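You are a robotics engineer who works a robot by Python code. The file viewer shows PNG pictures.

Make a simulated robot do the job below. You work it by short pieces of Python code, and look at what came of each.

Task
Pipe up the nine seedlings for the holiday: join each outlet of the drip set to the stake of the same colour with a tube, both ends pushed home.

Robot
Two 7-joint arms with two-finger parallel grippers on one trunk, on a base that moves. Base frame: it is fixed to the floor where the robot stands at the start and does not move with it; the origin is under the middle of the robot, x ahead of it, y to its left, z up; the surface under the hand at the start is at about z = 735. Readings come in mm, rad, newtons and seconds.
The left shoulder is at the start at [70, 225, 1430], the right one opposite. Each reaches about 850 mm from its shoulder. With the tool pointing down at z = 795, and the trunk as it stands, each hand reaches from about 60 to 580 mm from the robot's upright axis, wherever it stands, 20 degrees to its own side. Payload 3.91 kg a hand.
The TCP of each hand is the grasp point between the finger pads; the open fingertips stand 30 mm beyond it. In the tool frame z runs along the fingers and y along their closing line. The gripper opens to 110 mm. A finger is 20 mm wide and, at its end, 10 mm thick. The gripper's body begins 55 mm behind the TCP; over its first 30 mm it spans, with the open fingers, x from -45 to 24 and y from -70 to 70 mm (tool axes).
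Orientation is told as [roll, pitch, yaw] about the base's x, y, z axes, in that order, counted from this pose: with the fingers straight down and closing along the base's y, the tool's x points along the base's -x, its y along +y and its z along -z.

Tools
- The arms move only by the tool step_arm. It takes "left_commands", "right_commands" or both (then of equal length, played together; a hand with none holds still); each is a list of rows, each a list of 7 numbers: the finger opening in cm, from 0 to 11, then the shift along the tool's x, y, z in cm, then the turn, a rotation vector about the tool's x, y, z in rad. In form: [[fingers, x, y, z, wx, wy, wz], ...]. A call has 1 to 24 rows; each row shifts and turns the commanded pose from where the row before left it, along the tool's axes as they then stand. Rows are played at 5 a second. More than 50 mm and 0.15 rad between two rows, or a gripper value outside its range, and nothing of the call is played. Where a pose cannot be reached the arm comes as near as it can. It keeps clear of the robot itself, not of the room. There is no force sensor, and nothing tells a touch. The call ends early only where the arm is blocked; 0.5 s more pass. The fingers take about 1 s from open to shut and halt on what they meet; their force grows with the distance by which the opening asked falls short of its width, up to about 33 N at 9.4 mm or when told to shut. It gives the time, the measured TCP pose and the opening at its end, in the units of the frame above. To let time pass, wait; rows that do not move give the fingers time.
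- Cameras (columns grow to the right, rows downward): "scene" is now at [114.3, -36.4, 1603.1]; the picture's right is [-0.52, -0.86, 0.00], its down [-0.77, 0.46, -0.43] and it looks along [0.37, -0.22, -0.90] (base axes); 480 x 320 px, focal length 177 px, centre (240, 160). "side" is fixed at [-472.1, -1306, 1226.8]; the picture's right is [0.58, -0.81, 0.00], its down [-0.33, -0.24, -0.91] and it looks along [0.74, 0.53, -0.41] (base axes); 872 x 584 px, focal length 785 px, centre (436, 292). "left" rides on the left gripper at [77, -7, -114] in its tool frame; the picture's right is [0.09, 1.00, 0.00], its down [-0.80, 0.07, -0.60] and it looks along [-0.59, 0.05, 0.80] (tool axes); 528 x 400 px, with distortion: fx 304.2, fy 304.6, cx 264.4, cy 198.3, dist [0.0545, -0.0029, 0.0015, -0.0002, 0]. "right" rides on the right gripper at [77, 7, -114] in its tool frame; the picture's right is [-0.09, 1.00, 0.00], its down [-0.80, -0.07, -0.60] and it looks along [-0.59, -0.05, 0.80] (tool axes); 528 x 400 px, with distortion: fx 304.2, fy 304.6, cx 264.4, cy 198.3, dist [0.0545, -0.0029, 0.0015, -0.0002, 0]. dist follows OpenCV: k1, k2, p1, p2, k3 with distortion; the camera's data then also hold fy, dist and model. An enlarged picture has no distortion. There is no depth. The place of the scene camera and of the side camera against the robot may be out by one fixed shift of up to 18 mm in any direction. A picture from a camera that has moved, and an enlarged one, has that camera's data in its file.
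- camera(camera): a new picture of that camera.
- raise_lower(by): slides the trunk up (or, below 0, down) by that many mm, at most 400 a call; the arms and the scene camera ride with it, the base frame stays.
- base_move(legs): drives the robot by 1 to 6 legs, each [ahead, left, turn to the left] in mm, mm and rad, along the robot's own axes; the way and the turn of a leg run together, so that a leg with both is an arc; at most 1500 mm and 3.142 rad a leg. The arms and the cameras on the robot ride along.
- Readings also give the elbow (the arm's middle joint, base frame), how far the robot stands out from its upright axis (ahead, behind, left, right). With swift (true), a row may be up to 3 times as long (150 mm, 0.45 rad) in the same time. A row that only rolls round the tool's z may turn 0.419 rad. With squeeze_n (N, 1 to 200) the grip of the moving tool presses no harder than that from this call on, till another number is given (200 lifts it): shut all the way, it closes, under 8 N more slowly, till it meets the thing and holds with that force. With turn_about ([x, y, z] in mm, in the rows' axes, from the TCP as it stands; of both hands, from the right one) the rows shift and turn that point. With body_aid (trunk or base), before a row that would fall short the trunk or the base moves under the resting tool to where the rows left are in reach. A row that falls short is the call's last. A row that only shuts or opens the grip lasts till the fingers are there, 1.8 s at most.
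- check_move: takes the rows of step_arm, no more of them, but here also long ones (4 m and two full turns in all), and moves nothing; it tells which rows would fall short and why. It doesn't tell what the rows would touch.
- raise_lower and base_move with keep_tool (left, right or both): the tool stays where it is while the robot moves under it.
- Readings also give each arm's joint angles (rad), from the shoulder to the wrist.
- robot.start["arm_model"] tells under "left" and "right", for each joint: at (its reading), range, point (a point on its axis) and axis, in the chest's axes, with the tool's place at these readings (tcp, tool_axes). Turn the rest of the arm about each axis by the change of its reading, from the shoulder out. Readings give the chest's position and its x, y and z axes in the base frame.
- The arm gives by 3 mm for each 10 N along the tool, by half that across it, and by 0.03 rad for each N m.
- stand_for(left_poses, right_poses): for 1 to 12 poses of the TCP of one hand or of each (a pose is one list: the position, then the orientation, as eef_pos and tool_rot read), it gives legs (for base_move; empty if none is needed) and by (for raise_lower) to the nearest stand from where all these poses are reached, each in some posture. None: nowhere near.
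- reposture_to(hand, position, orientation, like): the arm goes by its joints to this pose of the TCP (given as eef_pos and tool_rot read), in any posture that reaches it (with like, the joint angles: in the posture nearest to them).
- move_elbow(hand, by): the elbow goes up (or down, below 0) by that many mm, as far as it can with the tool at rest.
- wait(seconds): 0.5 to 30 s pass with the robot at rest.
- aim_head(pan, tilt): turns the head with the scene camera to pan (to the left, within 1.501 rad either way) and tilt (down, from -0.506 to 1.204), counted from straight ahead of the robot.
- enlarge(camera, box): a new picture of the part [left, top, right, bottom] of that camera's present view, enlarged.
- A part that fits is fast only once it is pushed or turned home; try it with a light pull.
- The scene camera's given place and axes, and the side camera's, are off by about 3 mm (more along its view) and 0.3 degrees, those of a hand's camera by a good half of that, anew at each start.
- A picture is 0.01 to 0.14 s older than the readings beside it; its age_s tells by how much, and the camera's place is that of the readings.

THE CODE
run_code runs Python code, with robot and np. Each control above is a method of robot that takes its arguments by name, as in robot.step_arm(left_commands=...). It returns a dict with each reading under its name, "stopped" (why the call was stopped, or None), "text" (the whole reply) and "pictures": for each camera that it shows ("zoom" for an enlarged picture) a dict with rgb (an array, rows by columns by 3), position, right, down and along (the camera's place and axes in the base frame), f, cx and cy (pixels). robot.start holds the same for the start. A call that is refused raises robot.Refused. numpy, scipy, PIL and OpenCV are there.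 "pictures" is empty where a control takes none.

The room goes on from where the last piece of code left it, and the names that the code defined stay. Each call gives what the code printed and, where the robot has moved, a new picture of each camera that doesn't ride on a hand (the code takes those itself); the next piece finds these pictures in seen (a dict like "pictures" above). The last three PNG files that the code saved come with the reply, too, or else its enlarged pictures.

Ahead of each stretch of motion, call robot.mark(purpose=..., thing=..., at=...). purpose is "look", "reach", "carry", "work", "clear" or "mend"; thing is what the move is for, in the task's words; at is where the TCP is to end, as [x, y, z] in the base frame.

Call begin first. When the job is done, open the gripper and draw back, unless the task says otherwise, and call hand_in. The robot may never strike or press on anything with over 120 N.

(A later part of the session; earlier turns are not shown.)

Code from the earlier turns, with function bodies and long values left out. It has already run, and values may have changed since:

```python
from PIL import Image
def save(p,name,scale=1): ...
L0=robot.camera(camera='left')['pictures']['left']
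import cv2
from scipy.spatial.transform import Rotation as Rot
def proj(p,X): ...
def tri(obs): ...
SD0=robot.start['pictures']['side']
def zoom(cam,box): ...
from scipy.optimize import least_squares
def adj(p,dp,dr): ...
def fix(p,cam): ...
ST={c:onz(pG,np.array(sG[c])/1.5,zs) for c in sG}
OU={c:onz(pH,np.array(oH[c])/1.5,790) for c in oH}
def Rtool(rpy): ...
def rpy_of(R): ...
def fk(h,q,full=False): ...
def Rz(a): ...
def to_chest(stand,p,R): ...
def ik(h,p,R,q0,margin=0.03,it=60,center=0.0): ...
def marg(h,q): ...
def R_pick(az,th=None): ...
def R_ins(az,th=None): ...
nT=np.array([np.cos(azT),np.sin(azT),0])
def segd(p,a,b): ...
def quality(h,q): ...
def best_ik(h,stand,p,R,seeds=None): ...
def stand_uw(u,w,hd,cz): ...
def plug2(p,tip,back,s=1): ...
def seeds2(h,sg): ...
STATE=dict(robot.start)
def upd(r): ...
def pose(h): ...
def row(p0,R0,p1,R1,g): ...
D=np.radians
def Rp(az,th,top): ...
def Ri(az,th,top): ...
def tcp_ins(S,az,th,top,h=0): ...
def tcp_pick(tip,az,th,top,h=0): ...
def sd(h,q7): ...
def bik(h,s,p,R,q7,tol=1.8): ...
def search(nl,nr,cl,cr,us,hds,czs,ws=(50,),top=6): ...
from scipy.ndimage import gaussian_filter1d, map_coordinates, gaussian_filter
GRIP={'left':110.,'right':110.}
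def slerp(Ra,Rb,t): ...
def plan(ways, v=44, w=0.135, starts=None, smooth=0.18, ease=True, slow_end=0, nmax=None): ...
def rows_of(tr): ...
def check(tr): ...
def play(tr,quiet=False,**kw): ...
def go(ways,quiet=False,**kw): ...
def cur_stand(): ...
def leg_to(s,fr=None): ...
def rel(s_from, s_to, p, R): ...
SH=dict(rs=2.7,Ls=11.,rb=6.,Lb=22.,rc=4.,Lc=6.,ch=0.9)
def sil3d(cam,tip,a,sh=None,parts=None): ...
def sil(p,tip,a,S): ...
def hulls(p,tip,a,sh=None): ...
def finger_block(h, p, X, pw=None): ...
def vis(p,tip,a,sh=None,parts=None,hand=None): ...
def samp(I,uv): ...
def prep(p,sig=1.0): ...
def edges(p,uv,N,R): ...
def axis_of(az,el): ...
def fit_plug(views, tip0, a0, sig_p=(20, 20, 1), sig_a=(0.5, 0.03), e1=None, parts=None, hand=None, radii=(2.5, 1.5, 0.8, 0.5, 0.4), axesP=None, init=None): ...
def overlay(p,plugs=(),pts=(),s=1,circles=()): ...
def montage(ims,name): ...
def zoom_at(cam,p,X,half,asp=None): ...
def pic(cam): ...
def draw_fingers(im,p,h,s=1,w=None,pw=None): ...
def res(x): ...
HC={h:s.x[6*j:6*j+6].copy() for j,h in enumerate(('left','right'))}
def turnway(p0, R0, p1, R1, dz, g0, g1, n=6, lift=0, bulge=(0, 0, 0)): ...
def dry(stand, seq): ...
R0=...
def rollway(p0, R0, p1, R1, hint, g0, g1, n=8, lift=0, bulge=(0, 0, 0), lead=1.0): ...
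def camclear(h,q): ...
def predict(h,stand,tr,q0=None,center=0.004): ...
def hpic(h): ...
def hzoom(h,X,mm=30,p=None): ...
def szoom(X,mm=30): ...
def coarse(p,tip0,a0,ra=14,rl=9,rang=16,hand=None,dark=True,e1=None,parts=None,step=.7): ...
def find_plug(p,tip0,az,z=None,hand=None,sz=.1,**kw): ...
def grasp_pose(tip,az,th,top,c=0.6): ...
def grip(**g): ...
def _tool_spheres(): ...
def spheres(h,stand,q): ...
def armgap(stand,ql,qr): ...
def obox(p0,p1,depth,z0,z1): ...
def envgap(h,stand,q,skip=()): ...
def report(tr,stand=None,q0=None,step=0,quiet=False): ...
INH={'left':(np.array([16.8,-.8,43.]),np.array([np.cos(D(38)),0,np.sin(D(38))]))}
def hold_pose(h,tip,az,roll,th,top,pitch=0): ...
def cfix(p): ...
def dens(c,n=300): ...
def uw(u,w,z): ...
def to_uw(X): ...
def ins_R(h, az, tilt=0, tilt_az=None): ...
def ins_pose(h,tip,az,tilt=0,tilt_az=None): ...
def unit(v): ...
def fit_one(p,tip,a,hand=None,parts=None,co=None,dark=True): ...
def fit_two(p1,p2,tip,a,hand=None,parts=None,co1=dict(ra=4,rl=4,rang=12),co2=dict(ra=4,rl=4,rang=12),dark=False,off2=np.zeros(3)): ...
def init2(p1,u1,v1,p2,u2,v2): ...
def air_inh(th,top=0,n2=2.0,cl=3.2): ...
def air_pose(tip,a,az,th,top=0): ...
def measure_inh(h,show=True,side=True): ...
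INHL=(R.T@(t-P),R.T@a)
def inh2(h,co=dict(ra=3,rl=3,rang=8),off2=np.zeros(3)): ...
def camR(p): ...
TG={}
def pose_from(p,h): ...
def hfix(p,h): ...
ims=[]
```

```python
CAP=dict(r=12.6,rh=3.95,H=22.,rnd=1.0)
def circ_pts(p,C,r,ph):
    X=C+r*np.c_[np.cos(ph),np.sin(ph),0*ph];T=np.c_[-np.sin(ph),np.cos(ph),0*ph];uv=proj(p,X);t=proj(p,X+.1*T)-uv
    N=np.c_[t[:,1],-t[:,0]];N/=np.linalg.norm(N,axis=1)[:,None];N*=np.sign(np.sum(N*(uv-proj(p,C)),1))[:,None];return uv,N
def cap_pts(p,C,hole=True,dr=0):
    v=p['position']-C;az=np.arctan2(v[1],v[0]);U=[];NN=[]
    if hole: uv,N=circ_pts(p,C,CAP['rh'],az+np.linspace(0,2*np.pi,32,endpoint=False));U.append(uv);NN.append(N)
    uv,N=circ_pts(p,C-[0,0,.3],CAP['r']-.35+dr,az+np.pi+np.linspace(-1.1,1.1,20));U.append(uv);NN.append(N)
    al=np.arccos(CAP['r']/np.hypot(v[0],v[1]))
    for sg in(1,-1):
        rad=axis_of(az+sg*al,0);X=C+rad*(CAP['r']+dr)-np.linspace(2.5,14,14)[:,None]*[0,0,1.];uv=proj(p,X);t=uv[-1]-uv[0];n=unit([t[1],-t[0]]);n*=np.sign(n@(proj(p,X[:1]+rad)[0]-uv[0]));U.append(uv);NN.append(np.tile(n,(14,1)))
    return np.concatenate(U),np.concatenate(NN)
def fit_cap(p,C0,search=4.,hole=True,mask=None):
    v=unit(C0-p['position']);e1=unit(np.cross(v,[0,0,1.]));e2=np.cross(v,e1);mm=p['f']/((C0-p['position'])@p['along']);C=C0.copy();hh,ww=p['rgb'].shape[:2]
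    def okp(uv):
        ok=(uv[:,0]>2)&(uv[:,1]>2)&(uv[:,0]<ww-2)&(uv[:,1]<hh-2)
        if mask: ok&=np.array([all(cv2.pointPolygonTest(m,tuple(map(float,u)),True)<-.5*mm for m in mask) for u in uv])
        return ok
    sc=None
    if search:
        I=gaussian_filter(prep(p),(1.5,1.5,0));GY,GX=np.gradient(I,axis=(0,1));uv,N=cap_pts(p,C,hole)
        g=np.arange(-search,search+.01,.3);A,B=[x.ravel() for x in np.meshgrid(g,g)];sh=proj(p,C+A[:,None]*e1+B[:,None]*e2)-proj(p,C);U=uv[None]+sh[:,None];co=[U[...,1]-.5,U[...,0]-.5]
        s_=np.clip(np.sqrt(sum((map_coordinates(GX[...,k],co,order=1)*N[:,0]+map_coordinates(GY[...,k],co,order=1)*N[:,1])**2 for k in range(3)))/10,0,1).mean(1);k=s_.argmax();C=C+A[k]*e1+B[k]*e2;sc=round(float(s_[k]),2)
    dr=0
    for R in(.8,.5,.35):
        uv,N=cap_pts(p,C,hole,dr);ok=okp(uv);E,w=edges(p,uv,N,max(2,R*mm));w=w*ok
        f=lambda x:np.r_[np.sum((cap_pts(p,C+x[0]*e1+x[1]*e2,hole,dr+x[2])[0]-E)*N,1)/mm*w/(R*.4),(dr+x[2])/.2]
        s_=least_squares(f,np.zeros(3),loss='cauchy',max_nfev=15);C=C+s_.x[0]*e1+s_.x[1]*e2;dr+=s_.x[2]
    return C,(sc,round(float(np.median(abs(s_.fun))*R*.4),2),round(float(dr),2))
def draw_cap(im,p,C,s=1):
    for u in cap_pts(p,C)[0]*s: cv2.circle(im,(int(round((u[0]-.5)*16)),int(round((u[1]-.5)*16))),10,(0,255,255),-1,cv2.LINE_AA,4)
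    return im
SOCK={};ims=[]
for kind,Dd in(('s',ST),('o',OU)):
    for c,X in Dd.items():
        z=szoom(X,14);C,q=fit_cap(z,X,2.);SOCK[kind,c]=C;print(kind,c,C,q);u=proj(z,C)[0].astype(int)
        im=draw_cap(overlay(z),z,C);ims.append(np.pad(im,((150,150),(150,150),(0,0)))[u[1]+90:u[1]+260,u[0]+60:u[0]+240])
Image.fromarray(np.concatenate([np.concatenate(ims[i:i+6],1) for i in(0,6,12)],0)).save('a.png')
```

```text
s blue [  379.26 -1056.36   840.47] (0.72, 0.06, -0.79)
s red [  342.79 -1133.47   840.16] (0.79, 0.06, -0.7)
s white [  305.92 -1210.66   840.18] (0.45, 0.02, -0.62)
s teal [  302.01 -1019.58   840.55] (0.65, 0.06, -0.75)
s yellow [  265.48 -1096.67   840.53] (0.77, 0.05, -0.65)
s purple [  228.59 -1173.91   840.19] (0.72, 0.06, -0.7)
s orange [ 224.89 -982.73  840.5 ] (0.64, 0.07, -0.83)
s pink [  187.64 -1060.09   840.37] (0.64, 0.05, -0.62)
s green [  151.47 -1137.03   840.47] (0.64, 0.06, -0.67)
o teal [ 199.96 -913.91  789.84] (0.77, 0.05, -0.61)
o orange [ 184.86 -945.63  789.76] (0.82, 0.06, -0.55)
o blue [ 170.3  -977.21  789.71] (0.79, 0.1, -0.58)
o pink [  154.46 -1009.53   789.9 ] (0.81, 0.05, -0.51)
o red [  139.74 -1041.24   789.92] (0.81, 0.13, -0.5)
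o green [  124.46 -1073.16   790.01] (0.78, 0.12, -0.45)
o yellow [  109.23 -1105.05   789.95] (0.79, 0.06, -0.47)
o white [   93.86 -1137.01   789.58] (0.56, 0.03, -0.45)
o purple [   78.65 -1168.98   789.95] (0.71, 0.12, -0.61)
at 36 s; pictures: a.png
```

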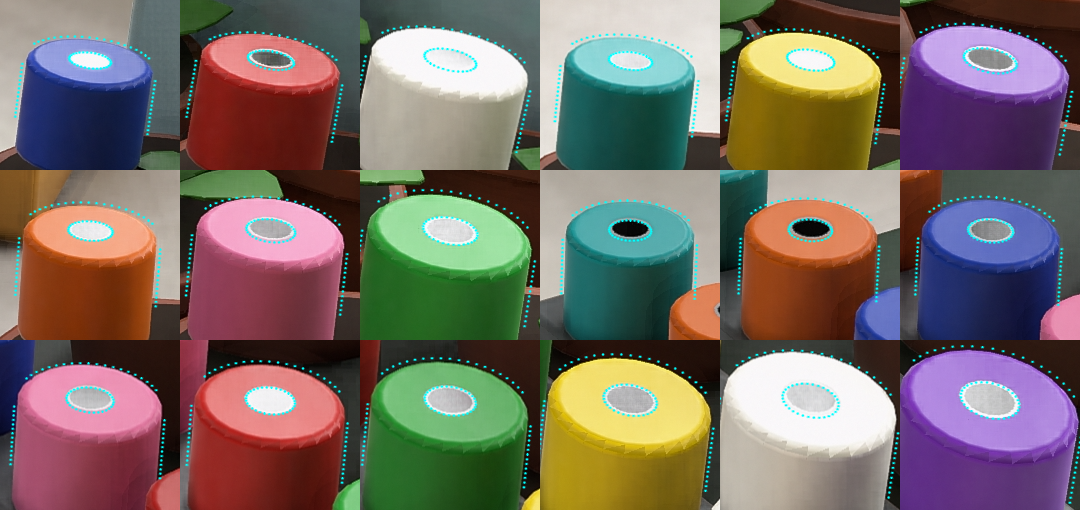

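```python
CAP['r']=11.95
def cap_pts(p,C,hole=True,dr=0):
    v=p['position']-C;az=np.arctan2(v[1],v[0]);U=[];NN=[]
    if hole: uv,N=circ_pts(p,C,CAP['rh']-.1,az+np.linspace(0,2*np.pi,32,endpoint=False));U.append(uv);NN.append(N)
    uv,N=circ_pts(p,C-[0,0,.2],CAP['r']-.75+dr,az+np.pi+np.linspace(-1.0,1.0,20));U.append(uv);NN.append(N)
    al=np.arccos(CAP['r']/np.hypot(v[0],v[1]))
    for sg in(1,-1):
        rad=axis_of(az+sg*al,0);X=C+rad*(CAP['r']+dr)-np.linspace(2.5,14,14)[:,None]*[0,0,1.];uv=proj(p,X);t=uv[-1]-uv[0];n=unit([t[1],-t[0]]);n*=np.sign(n@(proj(p,X[:1]+rad)[0]-uv[0]));U.append(uv);NN.append(np.tile(n,(14,1)))
    return np.concatenate(U),np.concatenate(NN)
pSide=fix(SD0,'side');SIDEC=pSide['position']
for k,X in list(SOCK.items()):
    z=szoom(X,14);C,q=fit_cap(z,X,1.);zz=841. if k[0]=='s' else 795.;SOCK[k]=SIDEC+(C-SIDEC)*(zz-SIDEC[2])/(C[2]-SIDEC[2])
INH['left']=(np.array([17.7,0.2,42.8]),unit([np.cos(D(37.6)),0,np.sin(D(37.6))]));INH['right']=(np.array([18.9,.2,40.2]),unit([np.cos(D(41)),0,np.sin(D(41))]))
Pl,Rl=ins_pose('left',SOCK['s','purple']+[0,0,14],D(-100));Pr,Rr=ins_pose('right',SOCK['o','purple']+[0,0,14],D(-38))
WL=rollway(*pose('left'),Pl+[0,0,45],Rl,D(-90),0,0,n=7,bulge=nT*25)+[(Pl,Rl,0)]
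WR=rollway(*pose('right'),Pr+[0,0,25]-nT*15,Rr,0,0,0,n=7,lift=25)+[(Pr,Rr,0)]
tr=plan({'left':WL,'right':WR},v=40,slow_end=1.5);report(tr,step=5);print(check(tr))
print([round(float(np.linalg.norm(a[0]+a[1]@(INH['left'][0]-INH['left'][1]*38)-b[0]-b[1]@(INH['right'][0]-INH['right'][1]*38)))) for a,b in zip(tr['left'],tr['right'])])
```

```text
left 18 rows; end q [ 0.43 -0.05  0.1   1.26 -0.62 -0.8  -0.  ] err 0.0 margin 0.22@1 cam 116@15 env 36 pots@18
[[  0.18   0.26  -0.85   2.31   0.82  -0.69  -2.23   0.     0.     0.2  173.94]
 [  0.12   0.28  -0.42   2.14   0.06  -0.79  -1.16   0.     0.     0.38 144.77]
 [  0.23   0.05  -0.08   1.81  -0.5   -0.83  -0.47   0.     0.     0.45 126.63]
 [  0.43  -0.1    0.14   1.4   -0.68  -0.92  -0.02   0.     0.     0.31 115.91]]
right 18 rows; end q [ 0.29  0.08 -0.29  1.39 -0.42 -0.74  0.24] err 0.0 margin 0.47@12 cam 103@3 env 77 pots@18
[[ -0.21   0.3   -0.48   2.04  -0.12  -1.12   0.2    0.     0.     0.48 103.39]
 [ -0.1    0.15  -0.32   1.96  -0.35  -1.12   0.22   0.     0.     0.55 103.76]
 [  0.06   0.07  -0.23   1.79  -0.48  -1.03   0.24   0.     0.     0.47 110.24]
 [  0.23   0.07  -0.22   1.53  -0.5   -0.84   0.25   0.     0.     0.47 122.64]]
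  arm gap 89@18 end 89
every row is in reach
[350, 340, 322, 305, 290, 275, 262, 250, 239, 229, 220, 212, 205, 198, 191, 185, 175, 166, 162]
at 36 s; pictures: scene, side, 180_zoom.png, 181_zoom.png, 182_zoom.png
```

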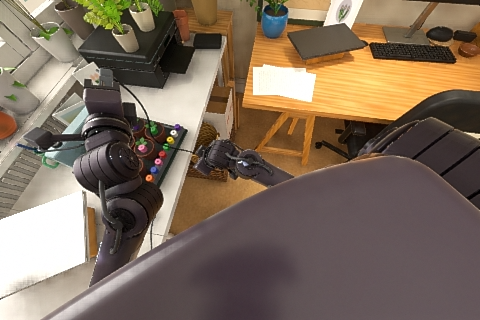

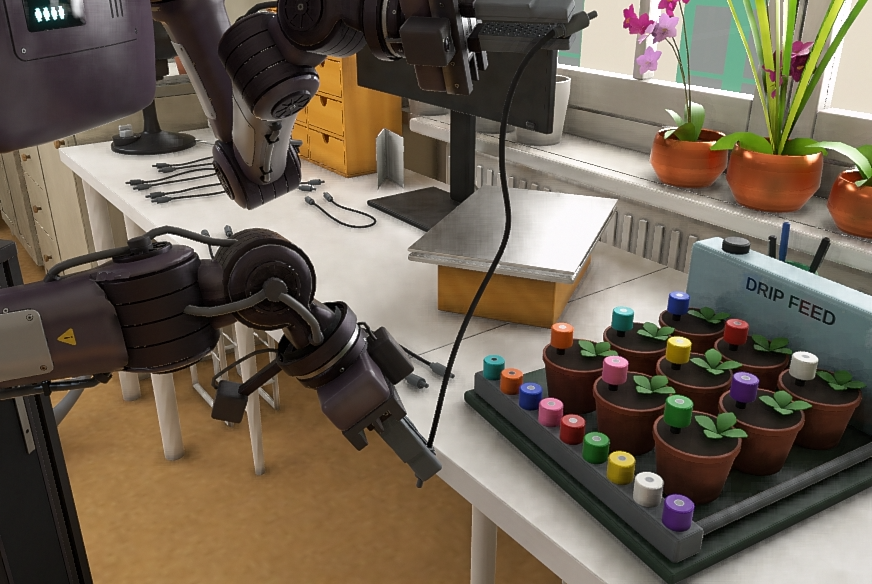

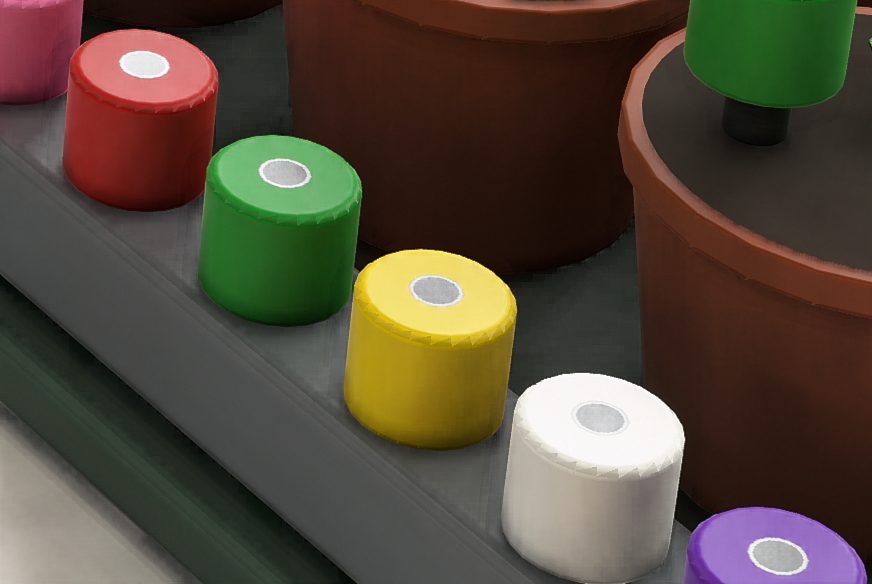

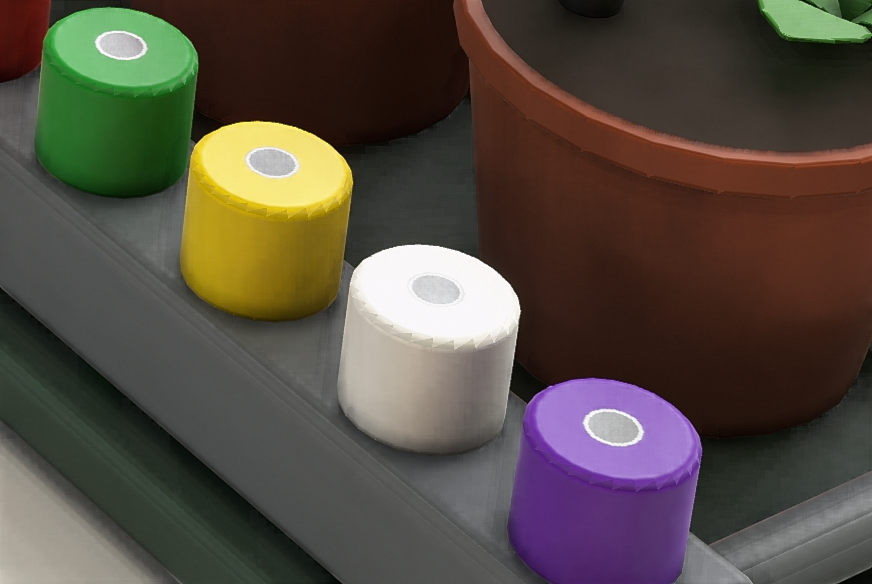

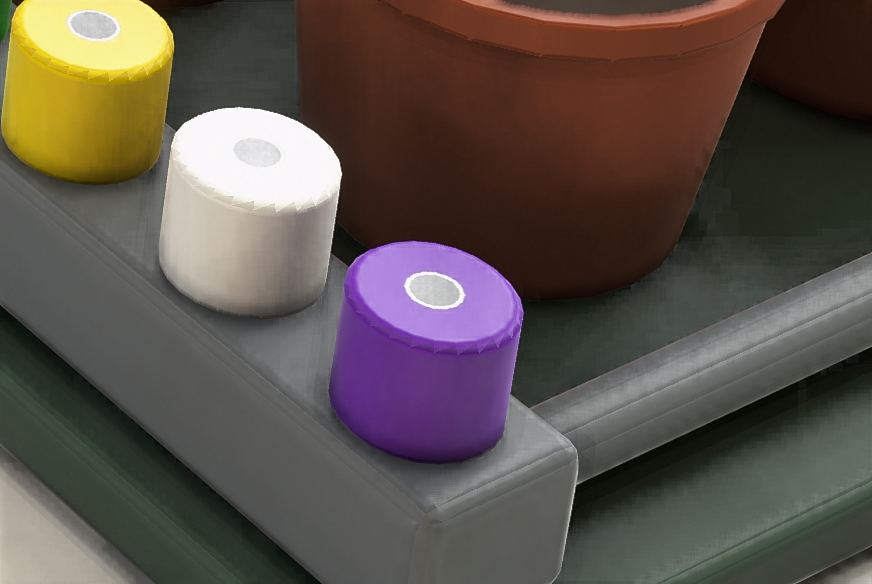

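```python
robot.mark(purpose='carry',thing='tube to the purple stake and outlet',at=[float(v) for v in Pl])
play(tr)
def look_sock(h,key,mm=24):
    hp=hpic(h);P,R=pose(h);tip=P+R@INH[h][0];a=R@INH[h][1];C=SOCK[key];mid=(tip+C)/2+[0,0,3]
    return hzoom(h,mid,mm,p=hp),szoom(mid,mm),tip,a,C
for h,key,nm in(('left',('s','purple'),'a.png'),('right',('o','purple'),'b.png')):
    z,s,tip,a,C=look_sock(h,key)
    montage([draw_cap(overlay(z,[(tip,a)]),z,C),draw_cap(overlay(s,[(tip,a)]),s,C)[:,150:750]],nm)
```

```text
left 18 rows; err [2.06 0.54 0.86] [-0.06 -0.17 -0.16] w 11.8 q [ 0.43 -0.14  0.21  1.29 -0.6  -0.87 -0.15]
right 18 rows; err [ 0.15 -0.57  2.86] [0.2  0.01 0.3 ] w 11.6 q [ 0.26 -0.02 -0.18  1.41 -0.41 -0.8   0.08]
at 40 s; pictures: scene, side, a.png, b.png
```

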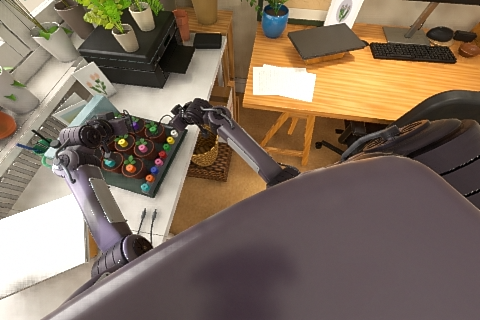

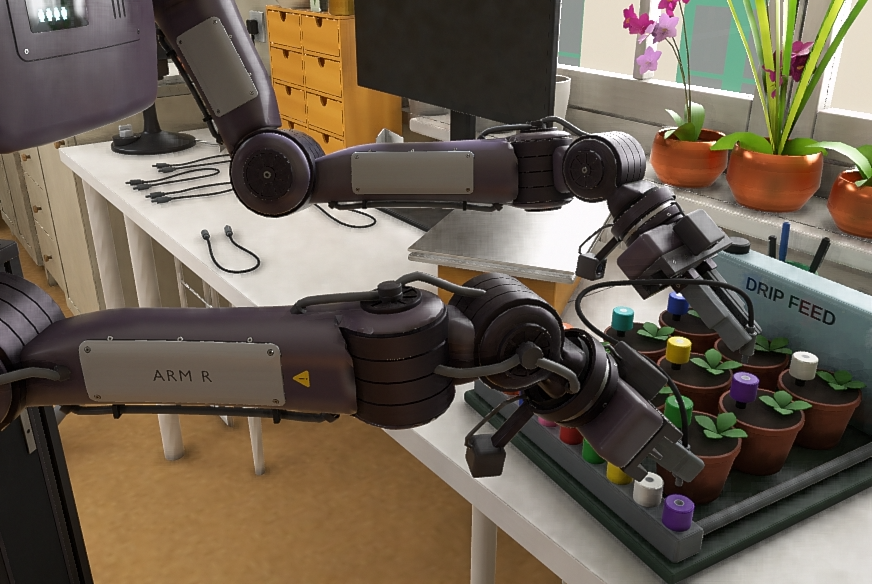

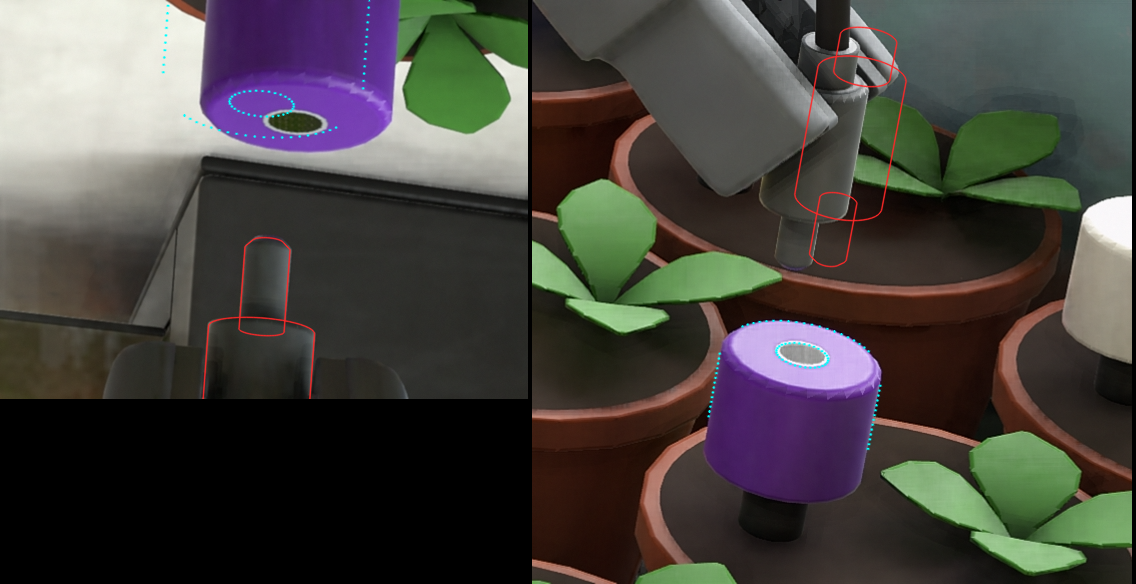

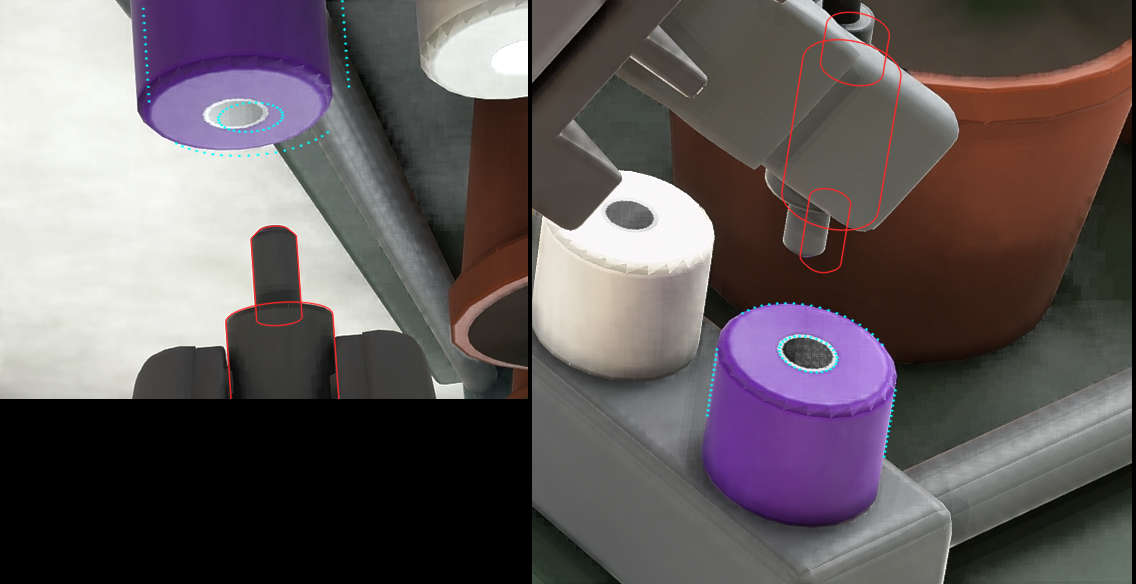

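```python
SOFF=np.zeros(3)   # where the side camera sees a thing, minus where the arm has it
def offset(h,key,show='a.png',co2=dict(ra=6,rl=7,rang=0),search=6.,pics=None,parts=None,upd_off=True):
    global SOFF
    z,s,tip,a,C=pics or look_sock(h,key);P,R=pose(h)
    t1,a1,q1=fit_one(z,tip,a,h,None,dict(ra=2,rl=2,rang=0),False)
    # side view: the fingers hide part of the plug; shift the camera by the known offset first
    s2=adj(s,-SOFF,np.zeros(3));t2,a2,q2=fit_one(s2,t1,a1,h,parts,co2,False)
    sh=t1-t2;s3=adj(s2,sh,np.zeros(3));t3,a3,q3=fit_one(s3,t1,a2,h,parts,None,False);s3=adj(s3,t1-t3,np.zeros(3))
    n1=unit(np.cross(t1-z['position'],a1));n2=unit(np.cross(t1-s3['position'],a3));an=unit(np.cross(n1,n2));an*=np.sign(an@a)
    C1,qc=fit_cap(z,C-SOFF+sh,search,mask=hulls(z,t1,a1))
    Cs=C+s3['position']-s['position'];C2,qs=fit_cap(s3,Cs,0,mask=hulls(s3,t1,a3))
    X,e=tri([(z,proj(z,C1)[0]),(s3,proj(s3,C2)[0])])
    if upd_off: SOFF=s['position']-s3['position']
    d=X-t1;at=R.T@an
    print(h,key,'to mouth',d,'miss %.2f'%e[0],'lean',np.degrees(an[:2]),'inh',R.T@(t1-P),'th %.1f'%np.degrees(np.arctan2(at[2],abs(at[0]))),'\n   mouth',X,'side moved',C2-Cs,'soff',s['position']-s3['position'],q1,q2,qc,qs)
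    u=proj(s3,(t1+X)/2)[0].astype(int);im=np.pad(draw_cap(overlay(s3,[(t1,a3)]),s3,C2),((250,250),(250,250),(0,0)))[u[1]+20:u[1]+420,u[0]+80:u[0]+420]
    ims=[draw_cap(overlay(z,[(t1,a1)]),z,C1)[:,80:450],im]
    if show: montage(ims,show)
    return dict(d=d,tip=t1,a=an,X=X,ims=ims,P=P,R=R,miss=e[0])
ML=offset('left',('s','purple'),None);MR=offset('right',('o','purple'),None);montage(ML['ims']+MR['ims'],'a.png')
```

```text
left ('s', 'purple') to mouth [  1.56  -3.4  -15.92] miss 0.05 lean [0.8 0. ] inh [17.98  0.29 43.04] th 37.5 
   mouth [  230.92 -1178.38   841.23] side moved [ 0.01 -0.    0.02] soff [-0.97  4.76 -1.69] (0.86, 0.11, 0.96) (0.88, 0.11, 0.97) (0.97, 0.04, -0.17) (None, 0.04, -0.05)
right ('o', 'purple') to mouth [ -1.46  -3.31 -15.39] miss 0.06 lean [-0.62  0.78] inh [19.02  0.18 40.26] th 40.2 
   mouth [   72.48 -1173.14   793.4 ] side moved [-0.06  0.03 -0.06] soff [-0.46  2.51  1.7 ] (1.0, 0.02, 1.0) (1.0, 0.1, 0.9) (0.89, 0.05, -0.11) (None, 0.08, -0.01)
at 40 s; pictures: a.png
```

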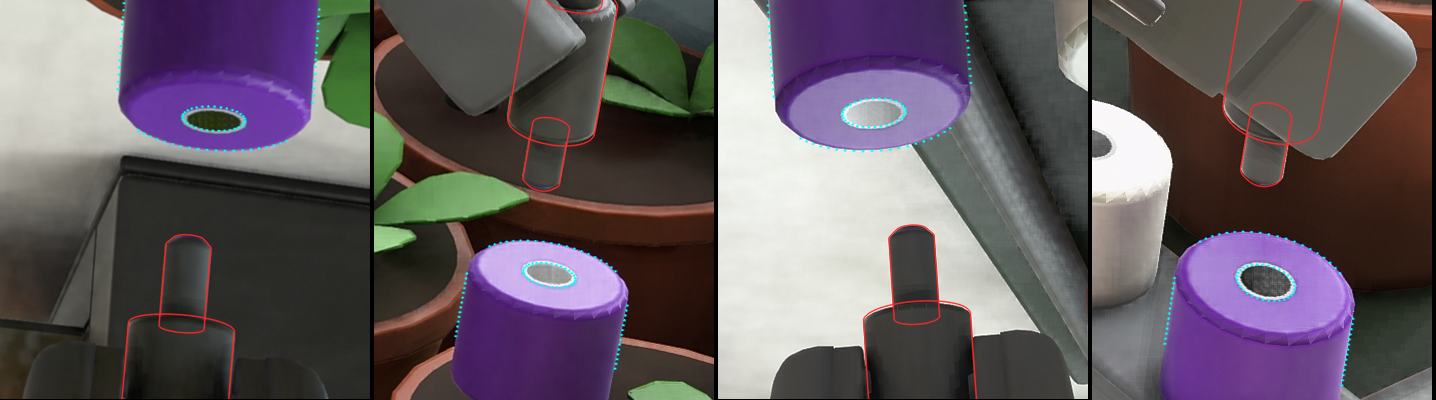

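```python
def aligned(M,up,lean=1.0):
    ax=np.cross(M['a'],[0,0,-1.]);Rc=Rot.from_rotvec(ax*lean).as_matrix()
    return M['X']+[0,0,up]+Rc@(M['P']-M['tip']),Rc@M['R']
robot.mark(purpose='carry',thing='tube to the purple stake and outlet',at=[float(v) for v in aligned(ML,3)[0]])
go({'left':[aligned(ML,3)+(0,)],'right':[aligned(MR,3)+(0,)]},v=8)
ML=offset('left',('s','purple'),None);MR=offset('right',('o','purple'),None);montage(ML['ims']+MR['ims'],'a.png')
```

```text
left 3 rows; err [-0.8   1.17 -2.  ] [0.1  0.09 0.08] w 11.8 q [ 0.44 -0.14  0.22  1.22 -0.59 -0.83 -0.16]
right 3 rows; err [-2.72 -1.59  1.68] [-0.13 -0.12 -0.08] w 11.6 q [ 0.25 -0.02 -0.18  1.37 -0.39 -0.74  0.06]
left ('s', 'purple') to mouth [ 0.02  0.64 -3.06] miss 0.05 lean [0.07 0.18] inh [17.93  0.39 42.9 ] th 37.4 
   mouth [  230.05 -1178.66   840.82] side moved [ 0.01 -0.01  0.01] soff [-0.92  4.87 -0.84] (0.88, 0.1, 0.99) (0.98, 0.07, 1.0) (0.98, 0.03, -0.18) (None, 0.03, -0.07)
right ('o', 'purple') to mouth [ 0.75 -0.   -2.76] miss 0.06 lean [ 0.02 -0.21] inh [19.01  0.13 40.25] th 40.4 
   mouth [   70.65 -1173.66   793.  ] side moved [ 0.09 -0.08  0.09] soff [-0.15  2.49  3.41] (1.0, 0.02, 1.0) (0.93, 0.09, 0.79) (0.79, 0.07, -0.05) (None, 0.04, -0.17)
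at 43 s; pictures: scene, side, a.png
```

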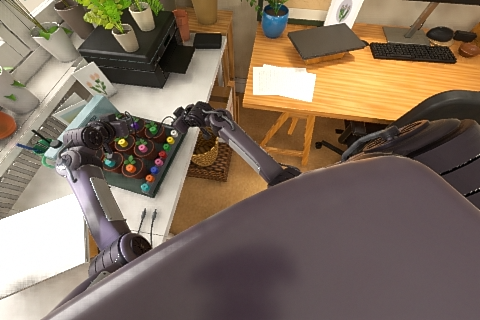

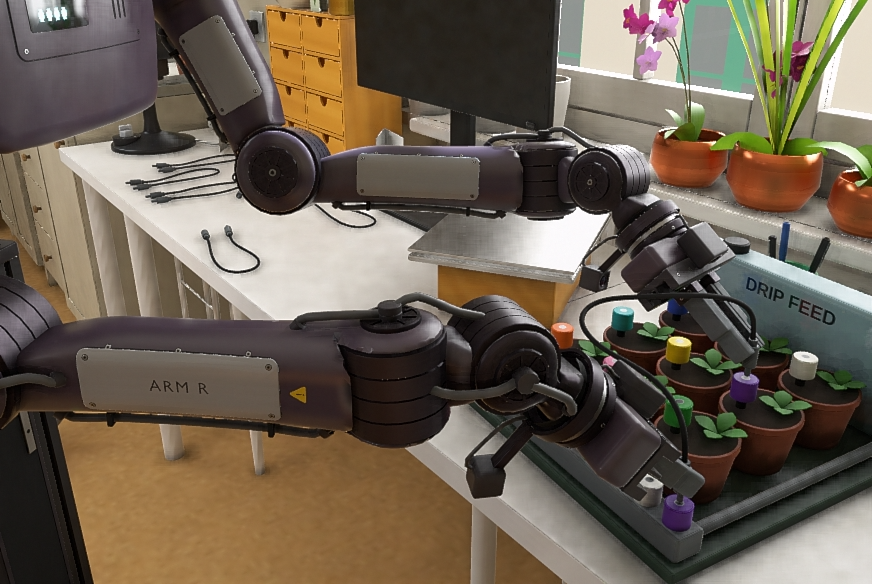

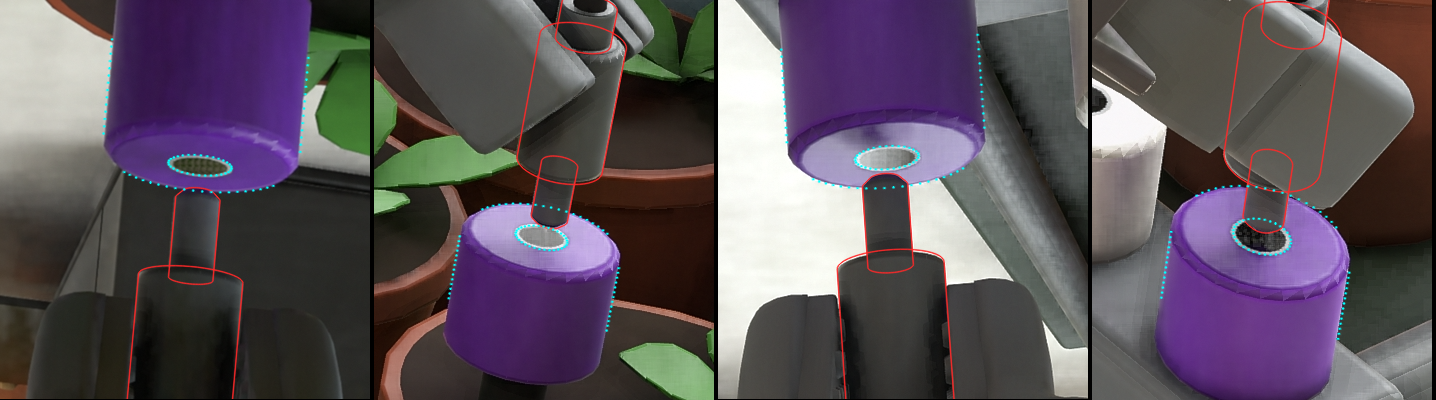

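```python
def nudge(**steps):
    # hand -> list of (world shift, opening)
    cmd={}
    for h,S in steps.items():
        R=pose(h)[1];cmd[h+'_commands']=[[g/10]+[float(v) for v in R.T@np.asarray(d,float)/10]+[0,0,0] for d,g in S];GRIP[h]=S[-1][1]
    r=upd(robot.step_arm(**cmd))
    if r['stopped']: print('STOPPED',r['text'])
    return r
def push_steps(M,over=2.5):
    d=M['d'];rest=-d[2]+SH['Ls']+over;first=max(-d[2]-2.0,0.)
    return [([d[0],d[1],-first],0)]+[([0,0,-(rest-first)*f],0) for f in(.12,.2,.24,.24,.2)]
robot.mark(purpose='work',thing='push both tube ends home (purple)',at=[float(v) for v in aligned(ML,-10.6)[0]])
nudge(left=push_steps(ML),right=push_steps(MR))
def seat(h,key,X=None,mm=20):
    hp=hpic(h);P,R=pose(h);tip=P+R@INH[h][0];a=R@INH[h][1];z=hzoom(h,tip-a*14,mm,p=hp);s=szoom(SOCK[key]+[0,0,6],mm)
    u=proj(s,SOCK[key])[0].astype(int);return [overlay(z,[(tip,a)])[:,80:450],np.pad(overlay(s),((250,250),(250,250),(0,0)))[u[1]-10:u[1]+390,u[0]+80:u[0]+420]]
montage(seat('left',('s','purple'))+seat('right',('o','purple')),'a.png');print(pose('left')[0]-ML['P'],pose('right')[0]-MR['P'])
```

```text
[ -0.37   1.65 -11.27] [ 2.08  1.54 -9.55]
at 45 s; pictures: scene, side, a.png
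```

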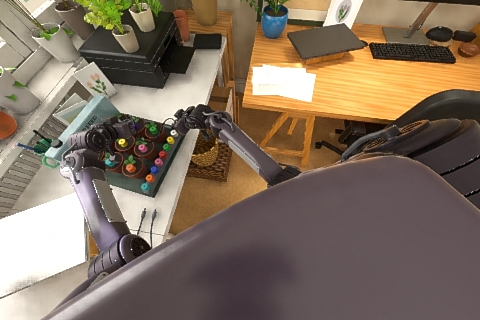

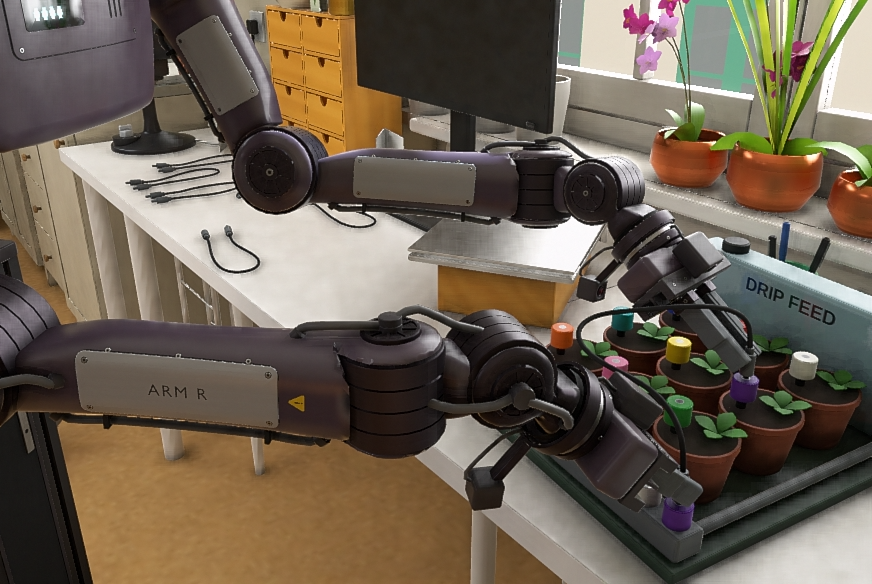

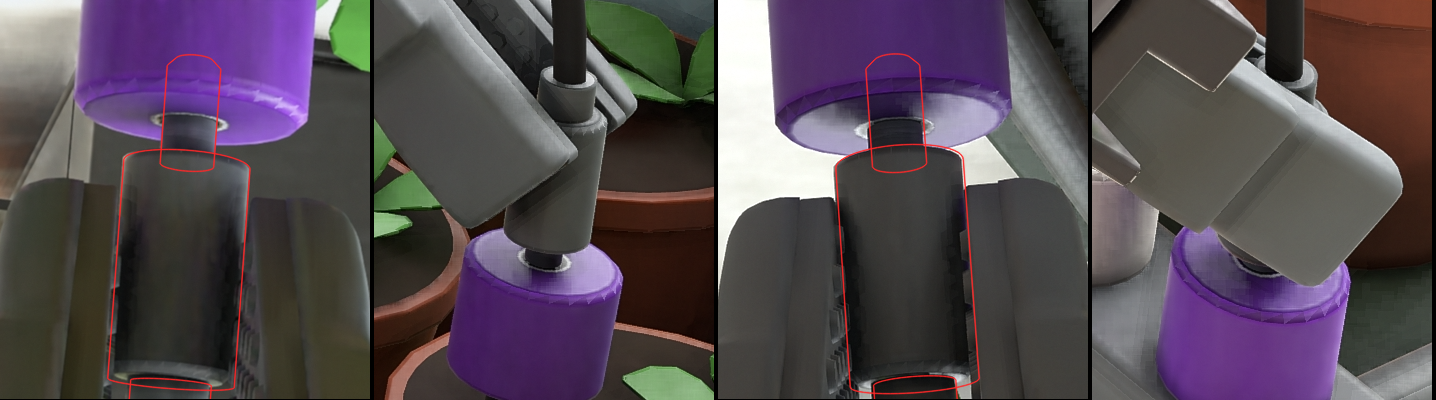

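```python
def gap(h,key,show=None,X=None):
    hp=hpic(h);P,R=pose(h);tip=P+R@INH[h][0];a=R@INH[h][1];z=hzoom(h,tip-a*14,20,p=hp)
    t1,a1,q1=fit_one(z,tip,a,h,'bc',dict(ra=3,rl=1,rang=0),False)
    C,qc=fit_cap(z,t1-a1*(SH['Ls']-2),5,hole=False,mask=hulls(z,t1,a1)[1:])
    # depth along the plug's axis nearest to the ray to the cap's centre
    d=unit(C-z['position']);k=np.linalg.lstsq(np.stack([d,a1],1),t1-z['position'],rcond=None)[0];g=SH['Ls']-k[1]
    print(h,'gap %.1f'%g,'slip',R.T@(t1-P)-INH[h][0],'lean',np.degrees(a[:2]),q1,qc)
    s=szoom(SOCK[key]+[0,0,6],20);u=proj(s,SOCK[key])[0].astype(int)
    return g,[draw_cap(overlay(z,[(t1,a1)]),z,C)[:300,80:450],np.pad(overlay(s),((250,250),(250,250),(0,0)))[u[1]+30:u[1]+330,u[0]+80:u[0]+420]]
INH['left']=(ML['R'].T@(ML['tip']-ML['P']),ML['R'].T@ML['a']);INH['right']=(MR['R'].T@(MR['tip']-MR['P']),MR['R'].T@MR['a'])
gap('left',('s','purple'));gap('right',('o','purple'))
nudge(left=[([0,0,-1.5],0)]*2,right=[([0,0,-1.5],0)]*2)
g1,i1=gap('left',('s','purple'));g2,i2=gap('right',('o','purple'));montage(i1+i2,'a.png')
```

```text
left gap 2.8 slip [1.   0.52 0.79] lean [ 0.14 -0.76] (0.76, 0.19, 0.87) (0.71, 0.02, -0.28)
right gap 3.6 slip [ 0.1  -0.43  0.04] lean [ 0.47 -0.63] (0.95, 0.06, 1.0) (0.7, 0.0, -0.2)
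left gap -0.4 slip [ 0.06 -0.23  0.13] lean [ 0.13 -0.69] (0.96, 0.06, 0.96) (0.67, 0.02, -0.2)
right gap -0.4 slip [ 0.13 -0.3   0.18] lean [ 0.38 -0.69] (0.94, 0.04, 0.96) (0.72, 0.01, -0.1)
at 46 s; pictures: scene, side, a.png
```

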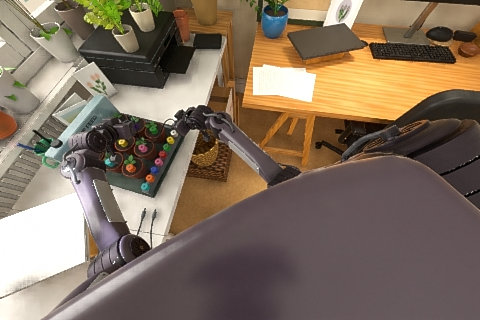

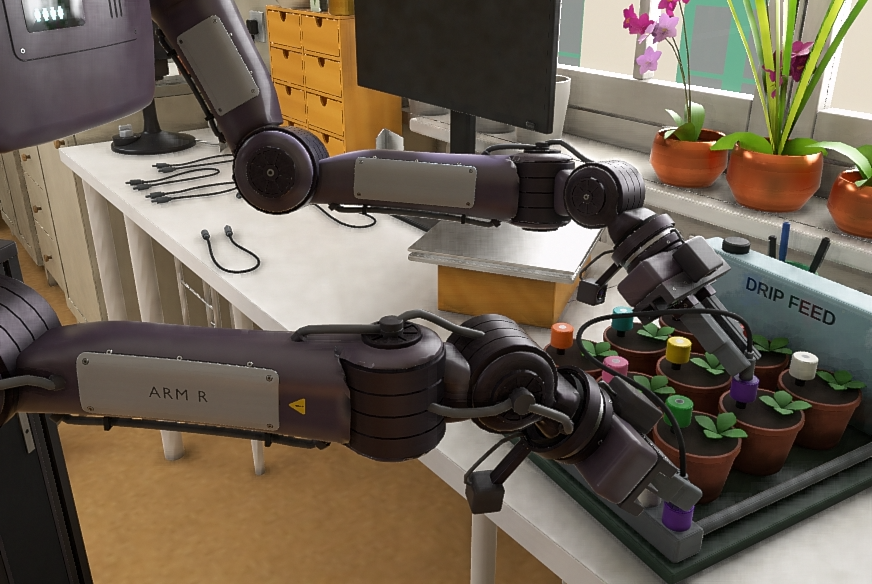

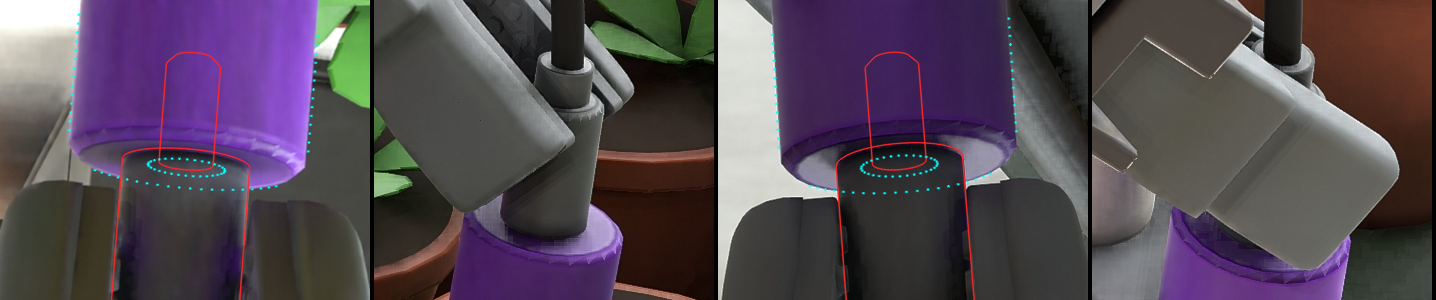

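```python
robot.mark(purpose='work',thing='light pull on the tube ends (purple)',at=[float(v) for v in pose('left')[0]])
nudge(left=[([0,0,3.75],0)]*2,right=[([0,0,3.75],0)]*2)
g1,i1=gap('left',('s','purple'));g2,i2=gap('right',('o','purple'));montage(i1+i2,'a.png')
save(zoom('side',[540,240,872,540]),'b.png')
```

```text
left gap 4.0 slip [0.1  0.06 0.14] lean [0.08 0.23] (0.96, 0.03, 0.94) (0.67, 0.03, -0.27)
right gap -1.3 slip [ 0.14 -0.24  0.19] lean [-0.2   0.17] (0.93, 0.05, 0.98) (0.7, 0.01, -0.08)
at 47 s; pictures: scene, side, a.png, b.png
```

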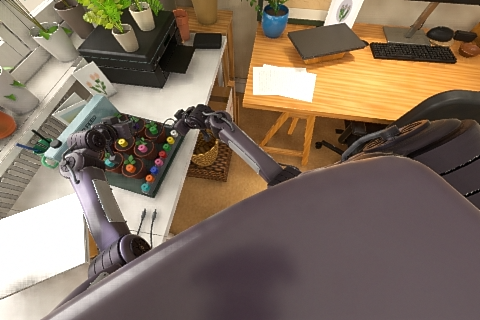

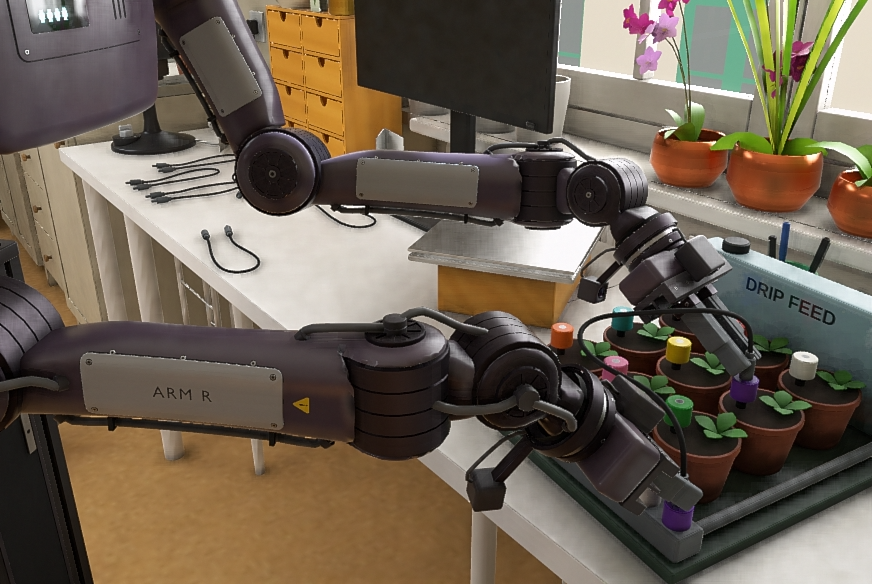

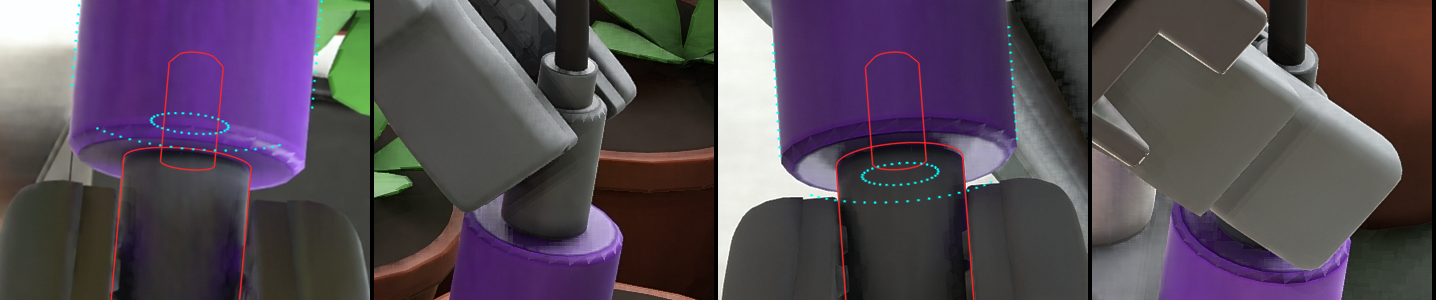

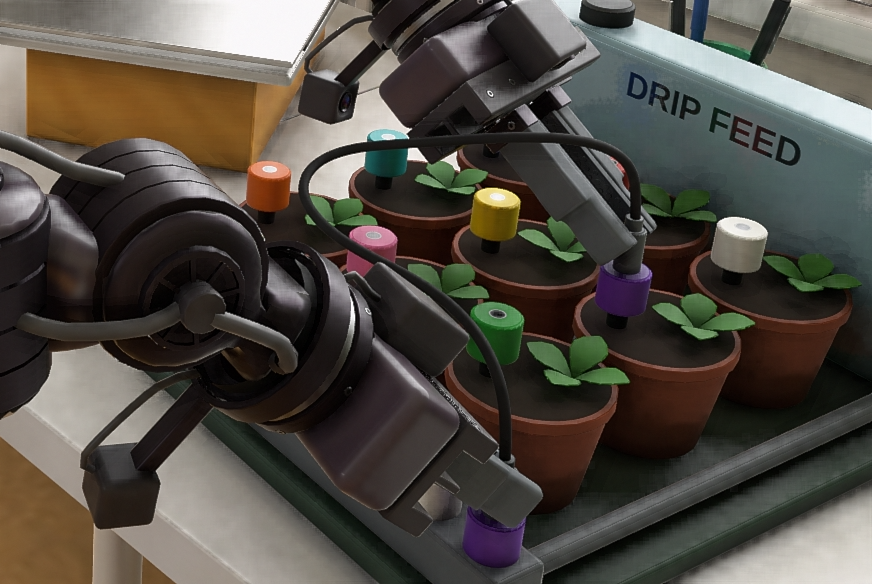

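```python
zc=cfix(zoom('scene',[95,85,215,165]));save(zc,'a.png',2)
montage([overlay(hpic('left')),overlay(hpic('right'))],'b.png')
```

```text
at 47 s; pictures: a.png, b.png
```

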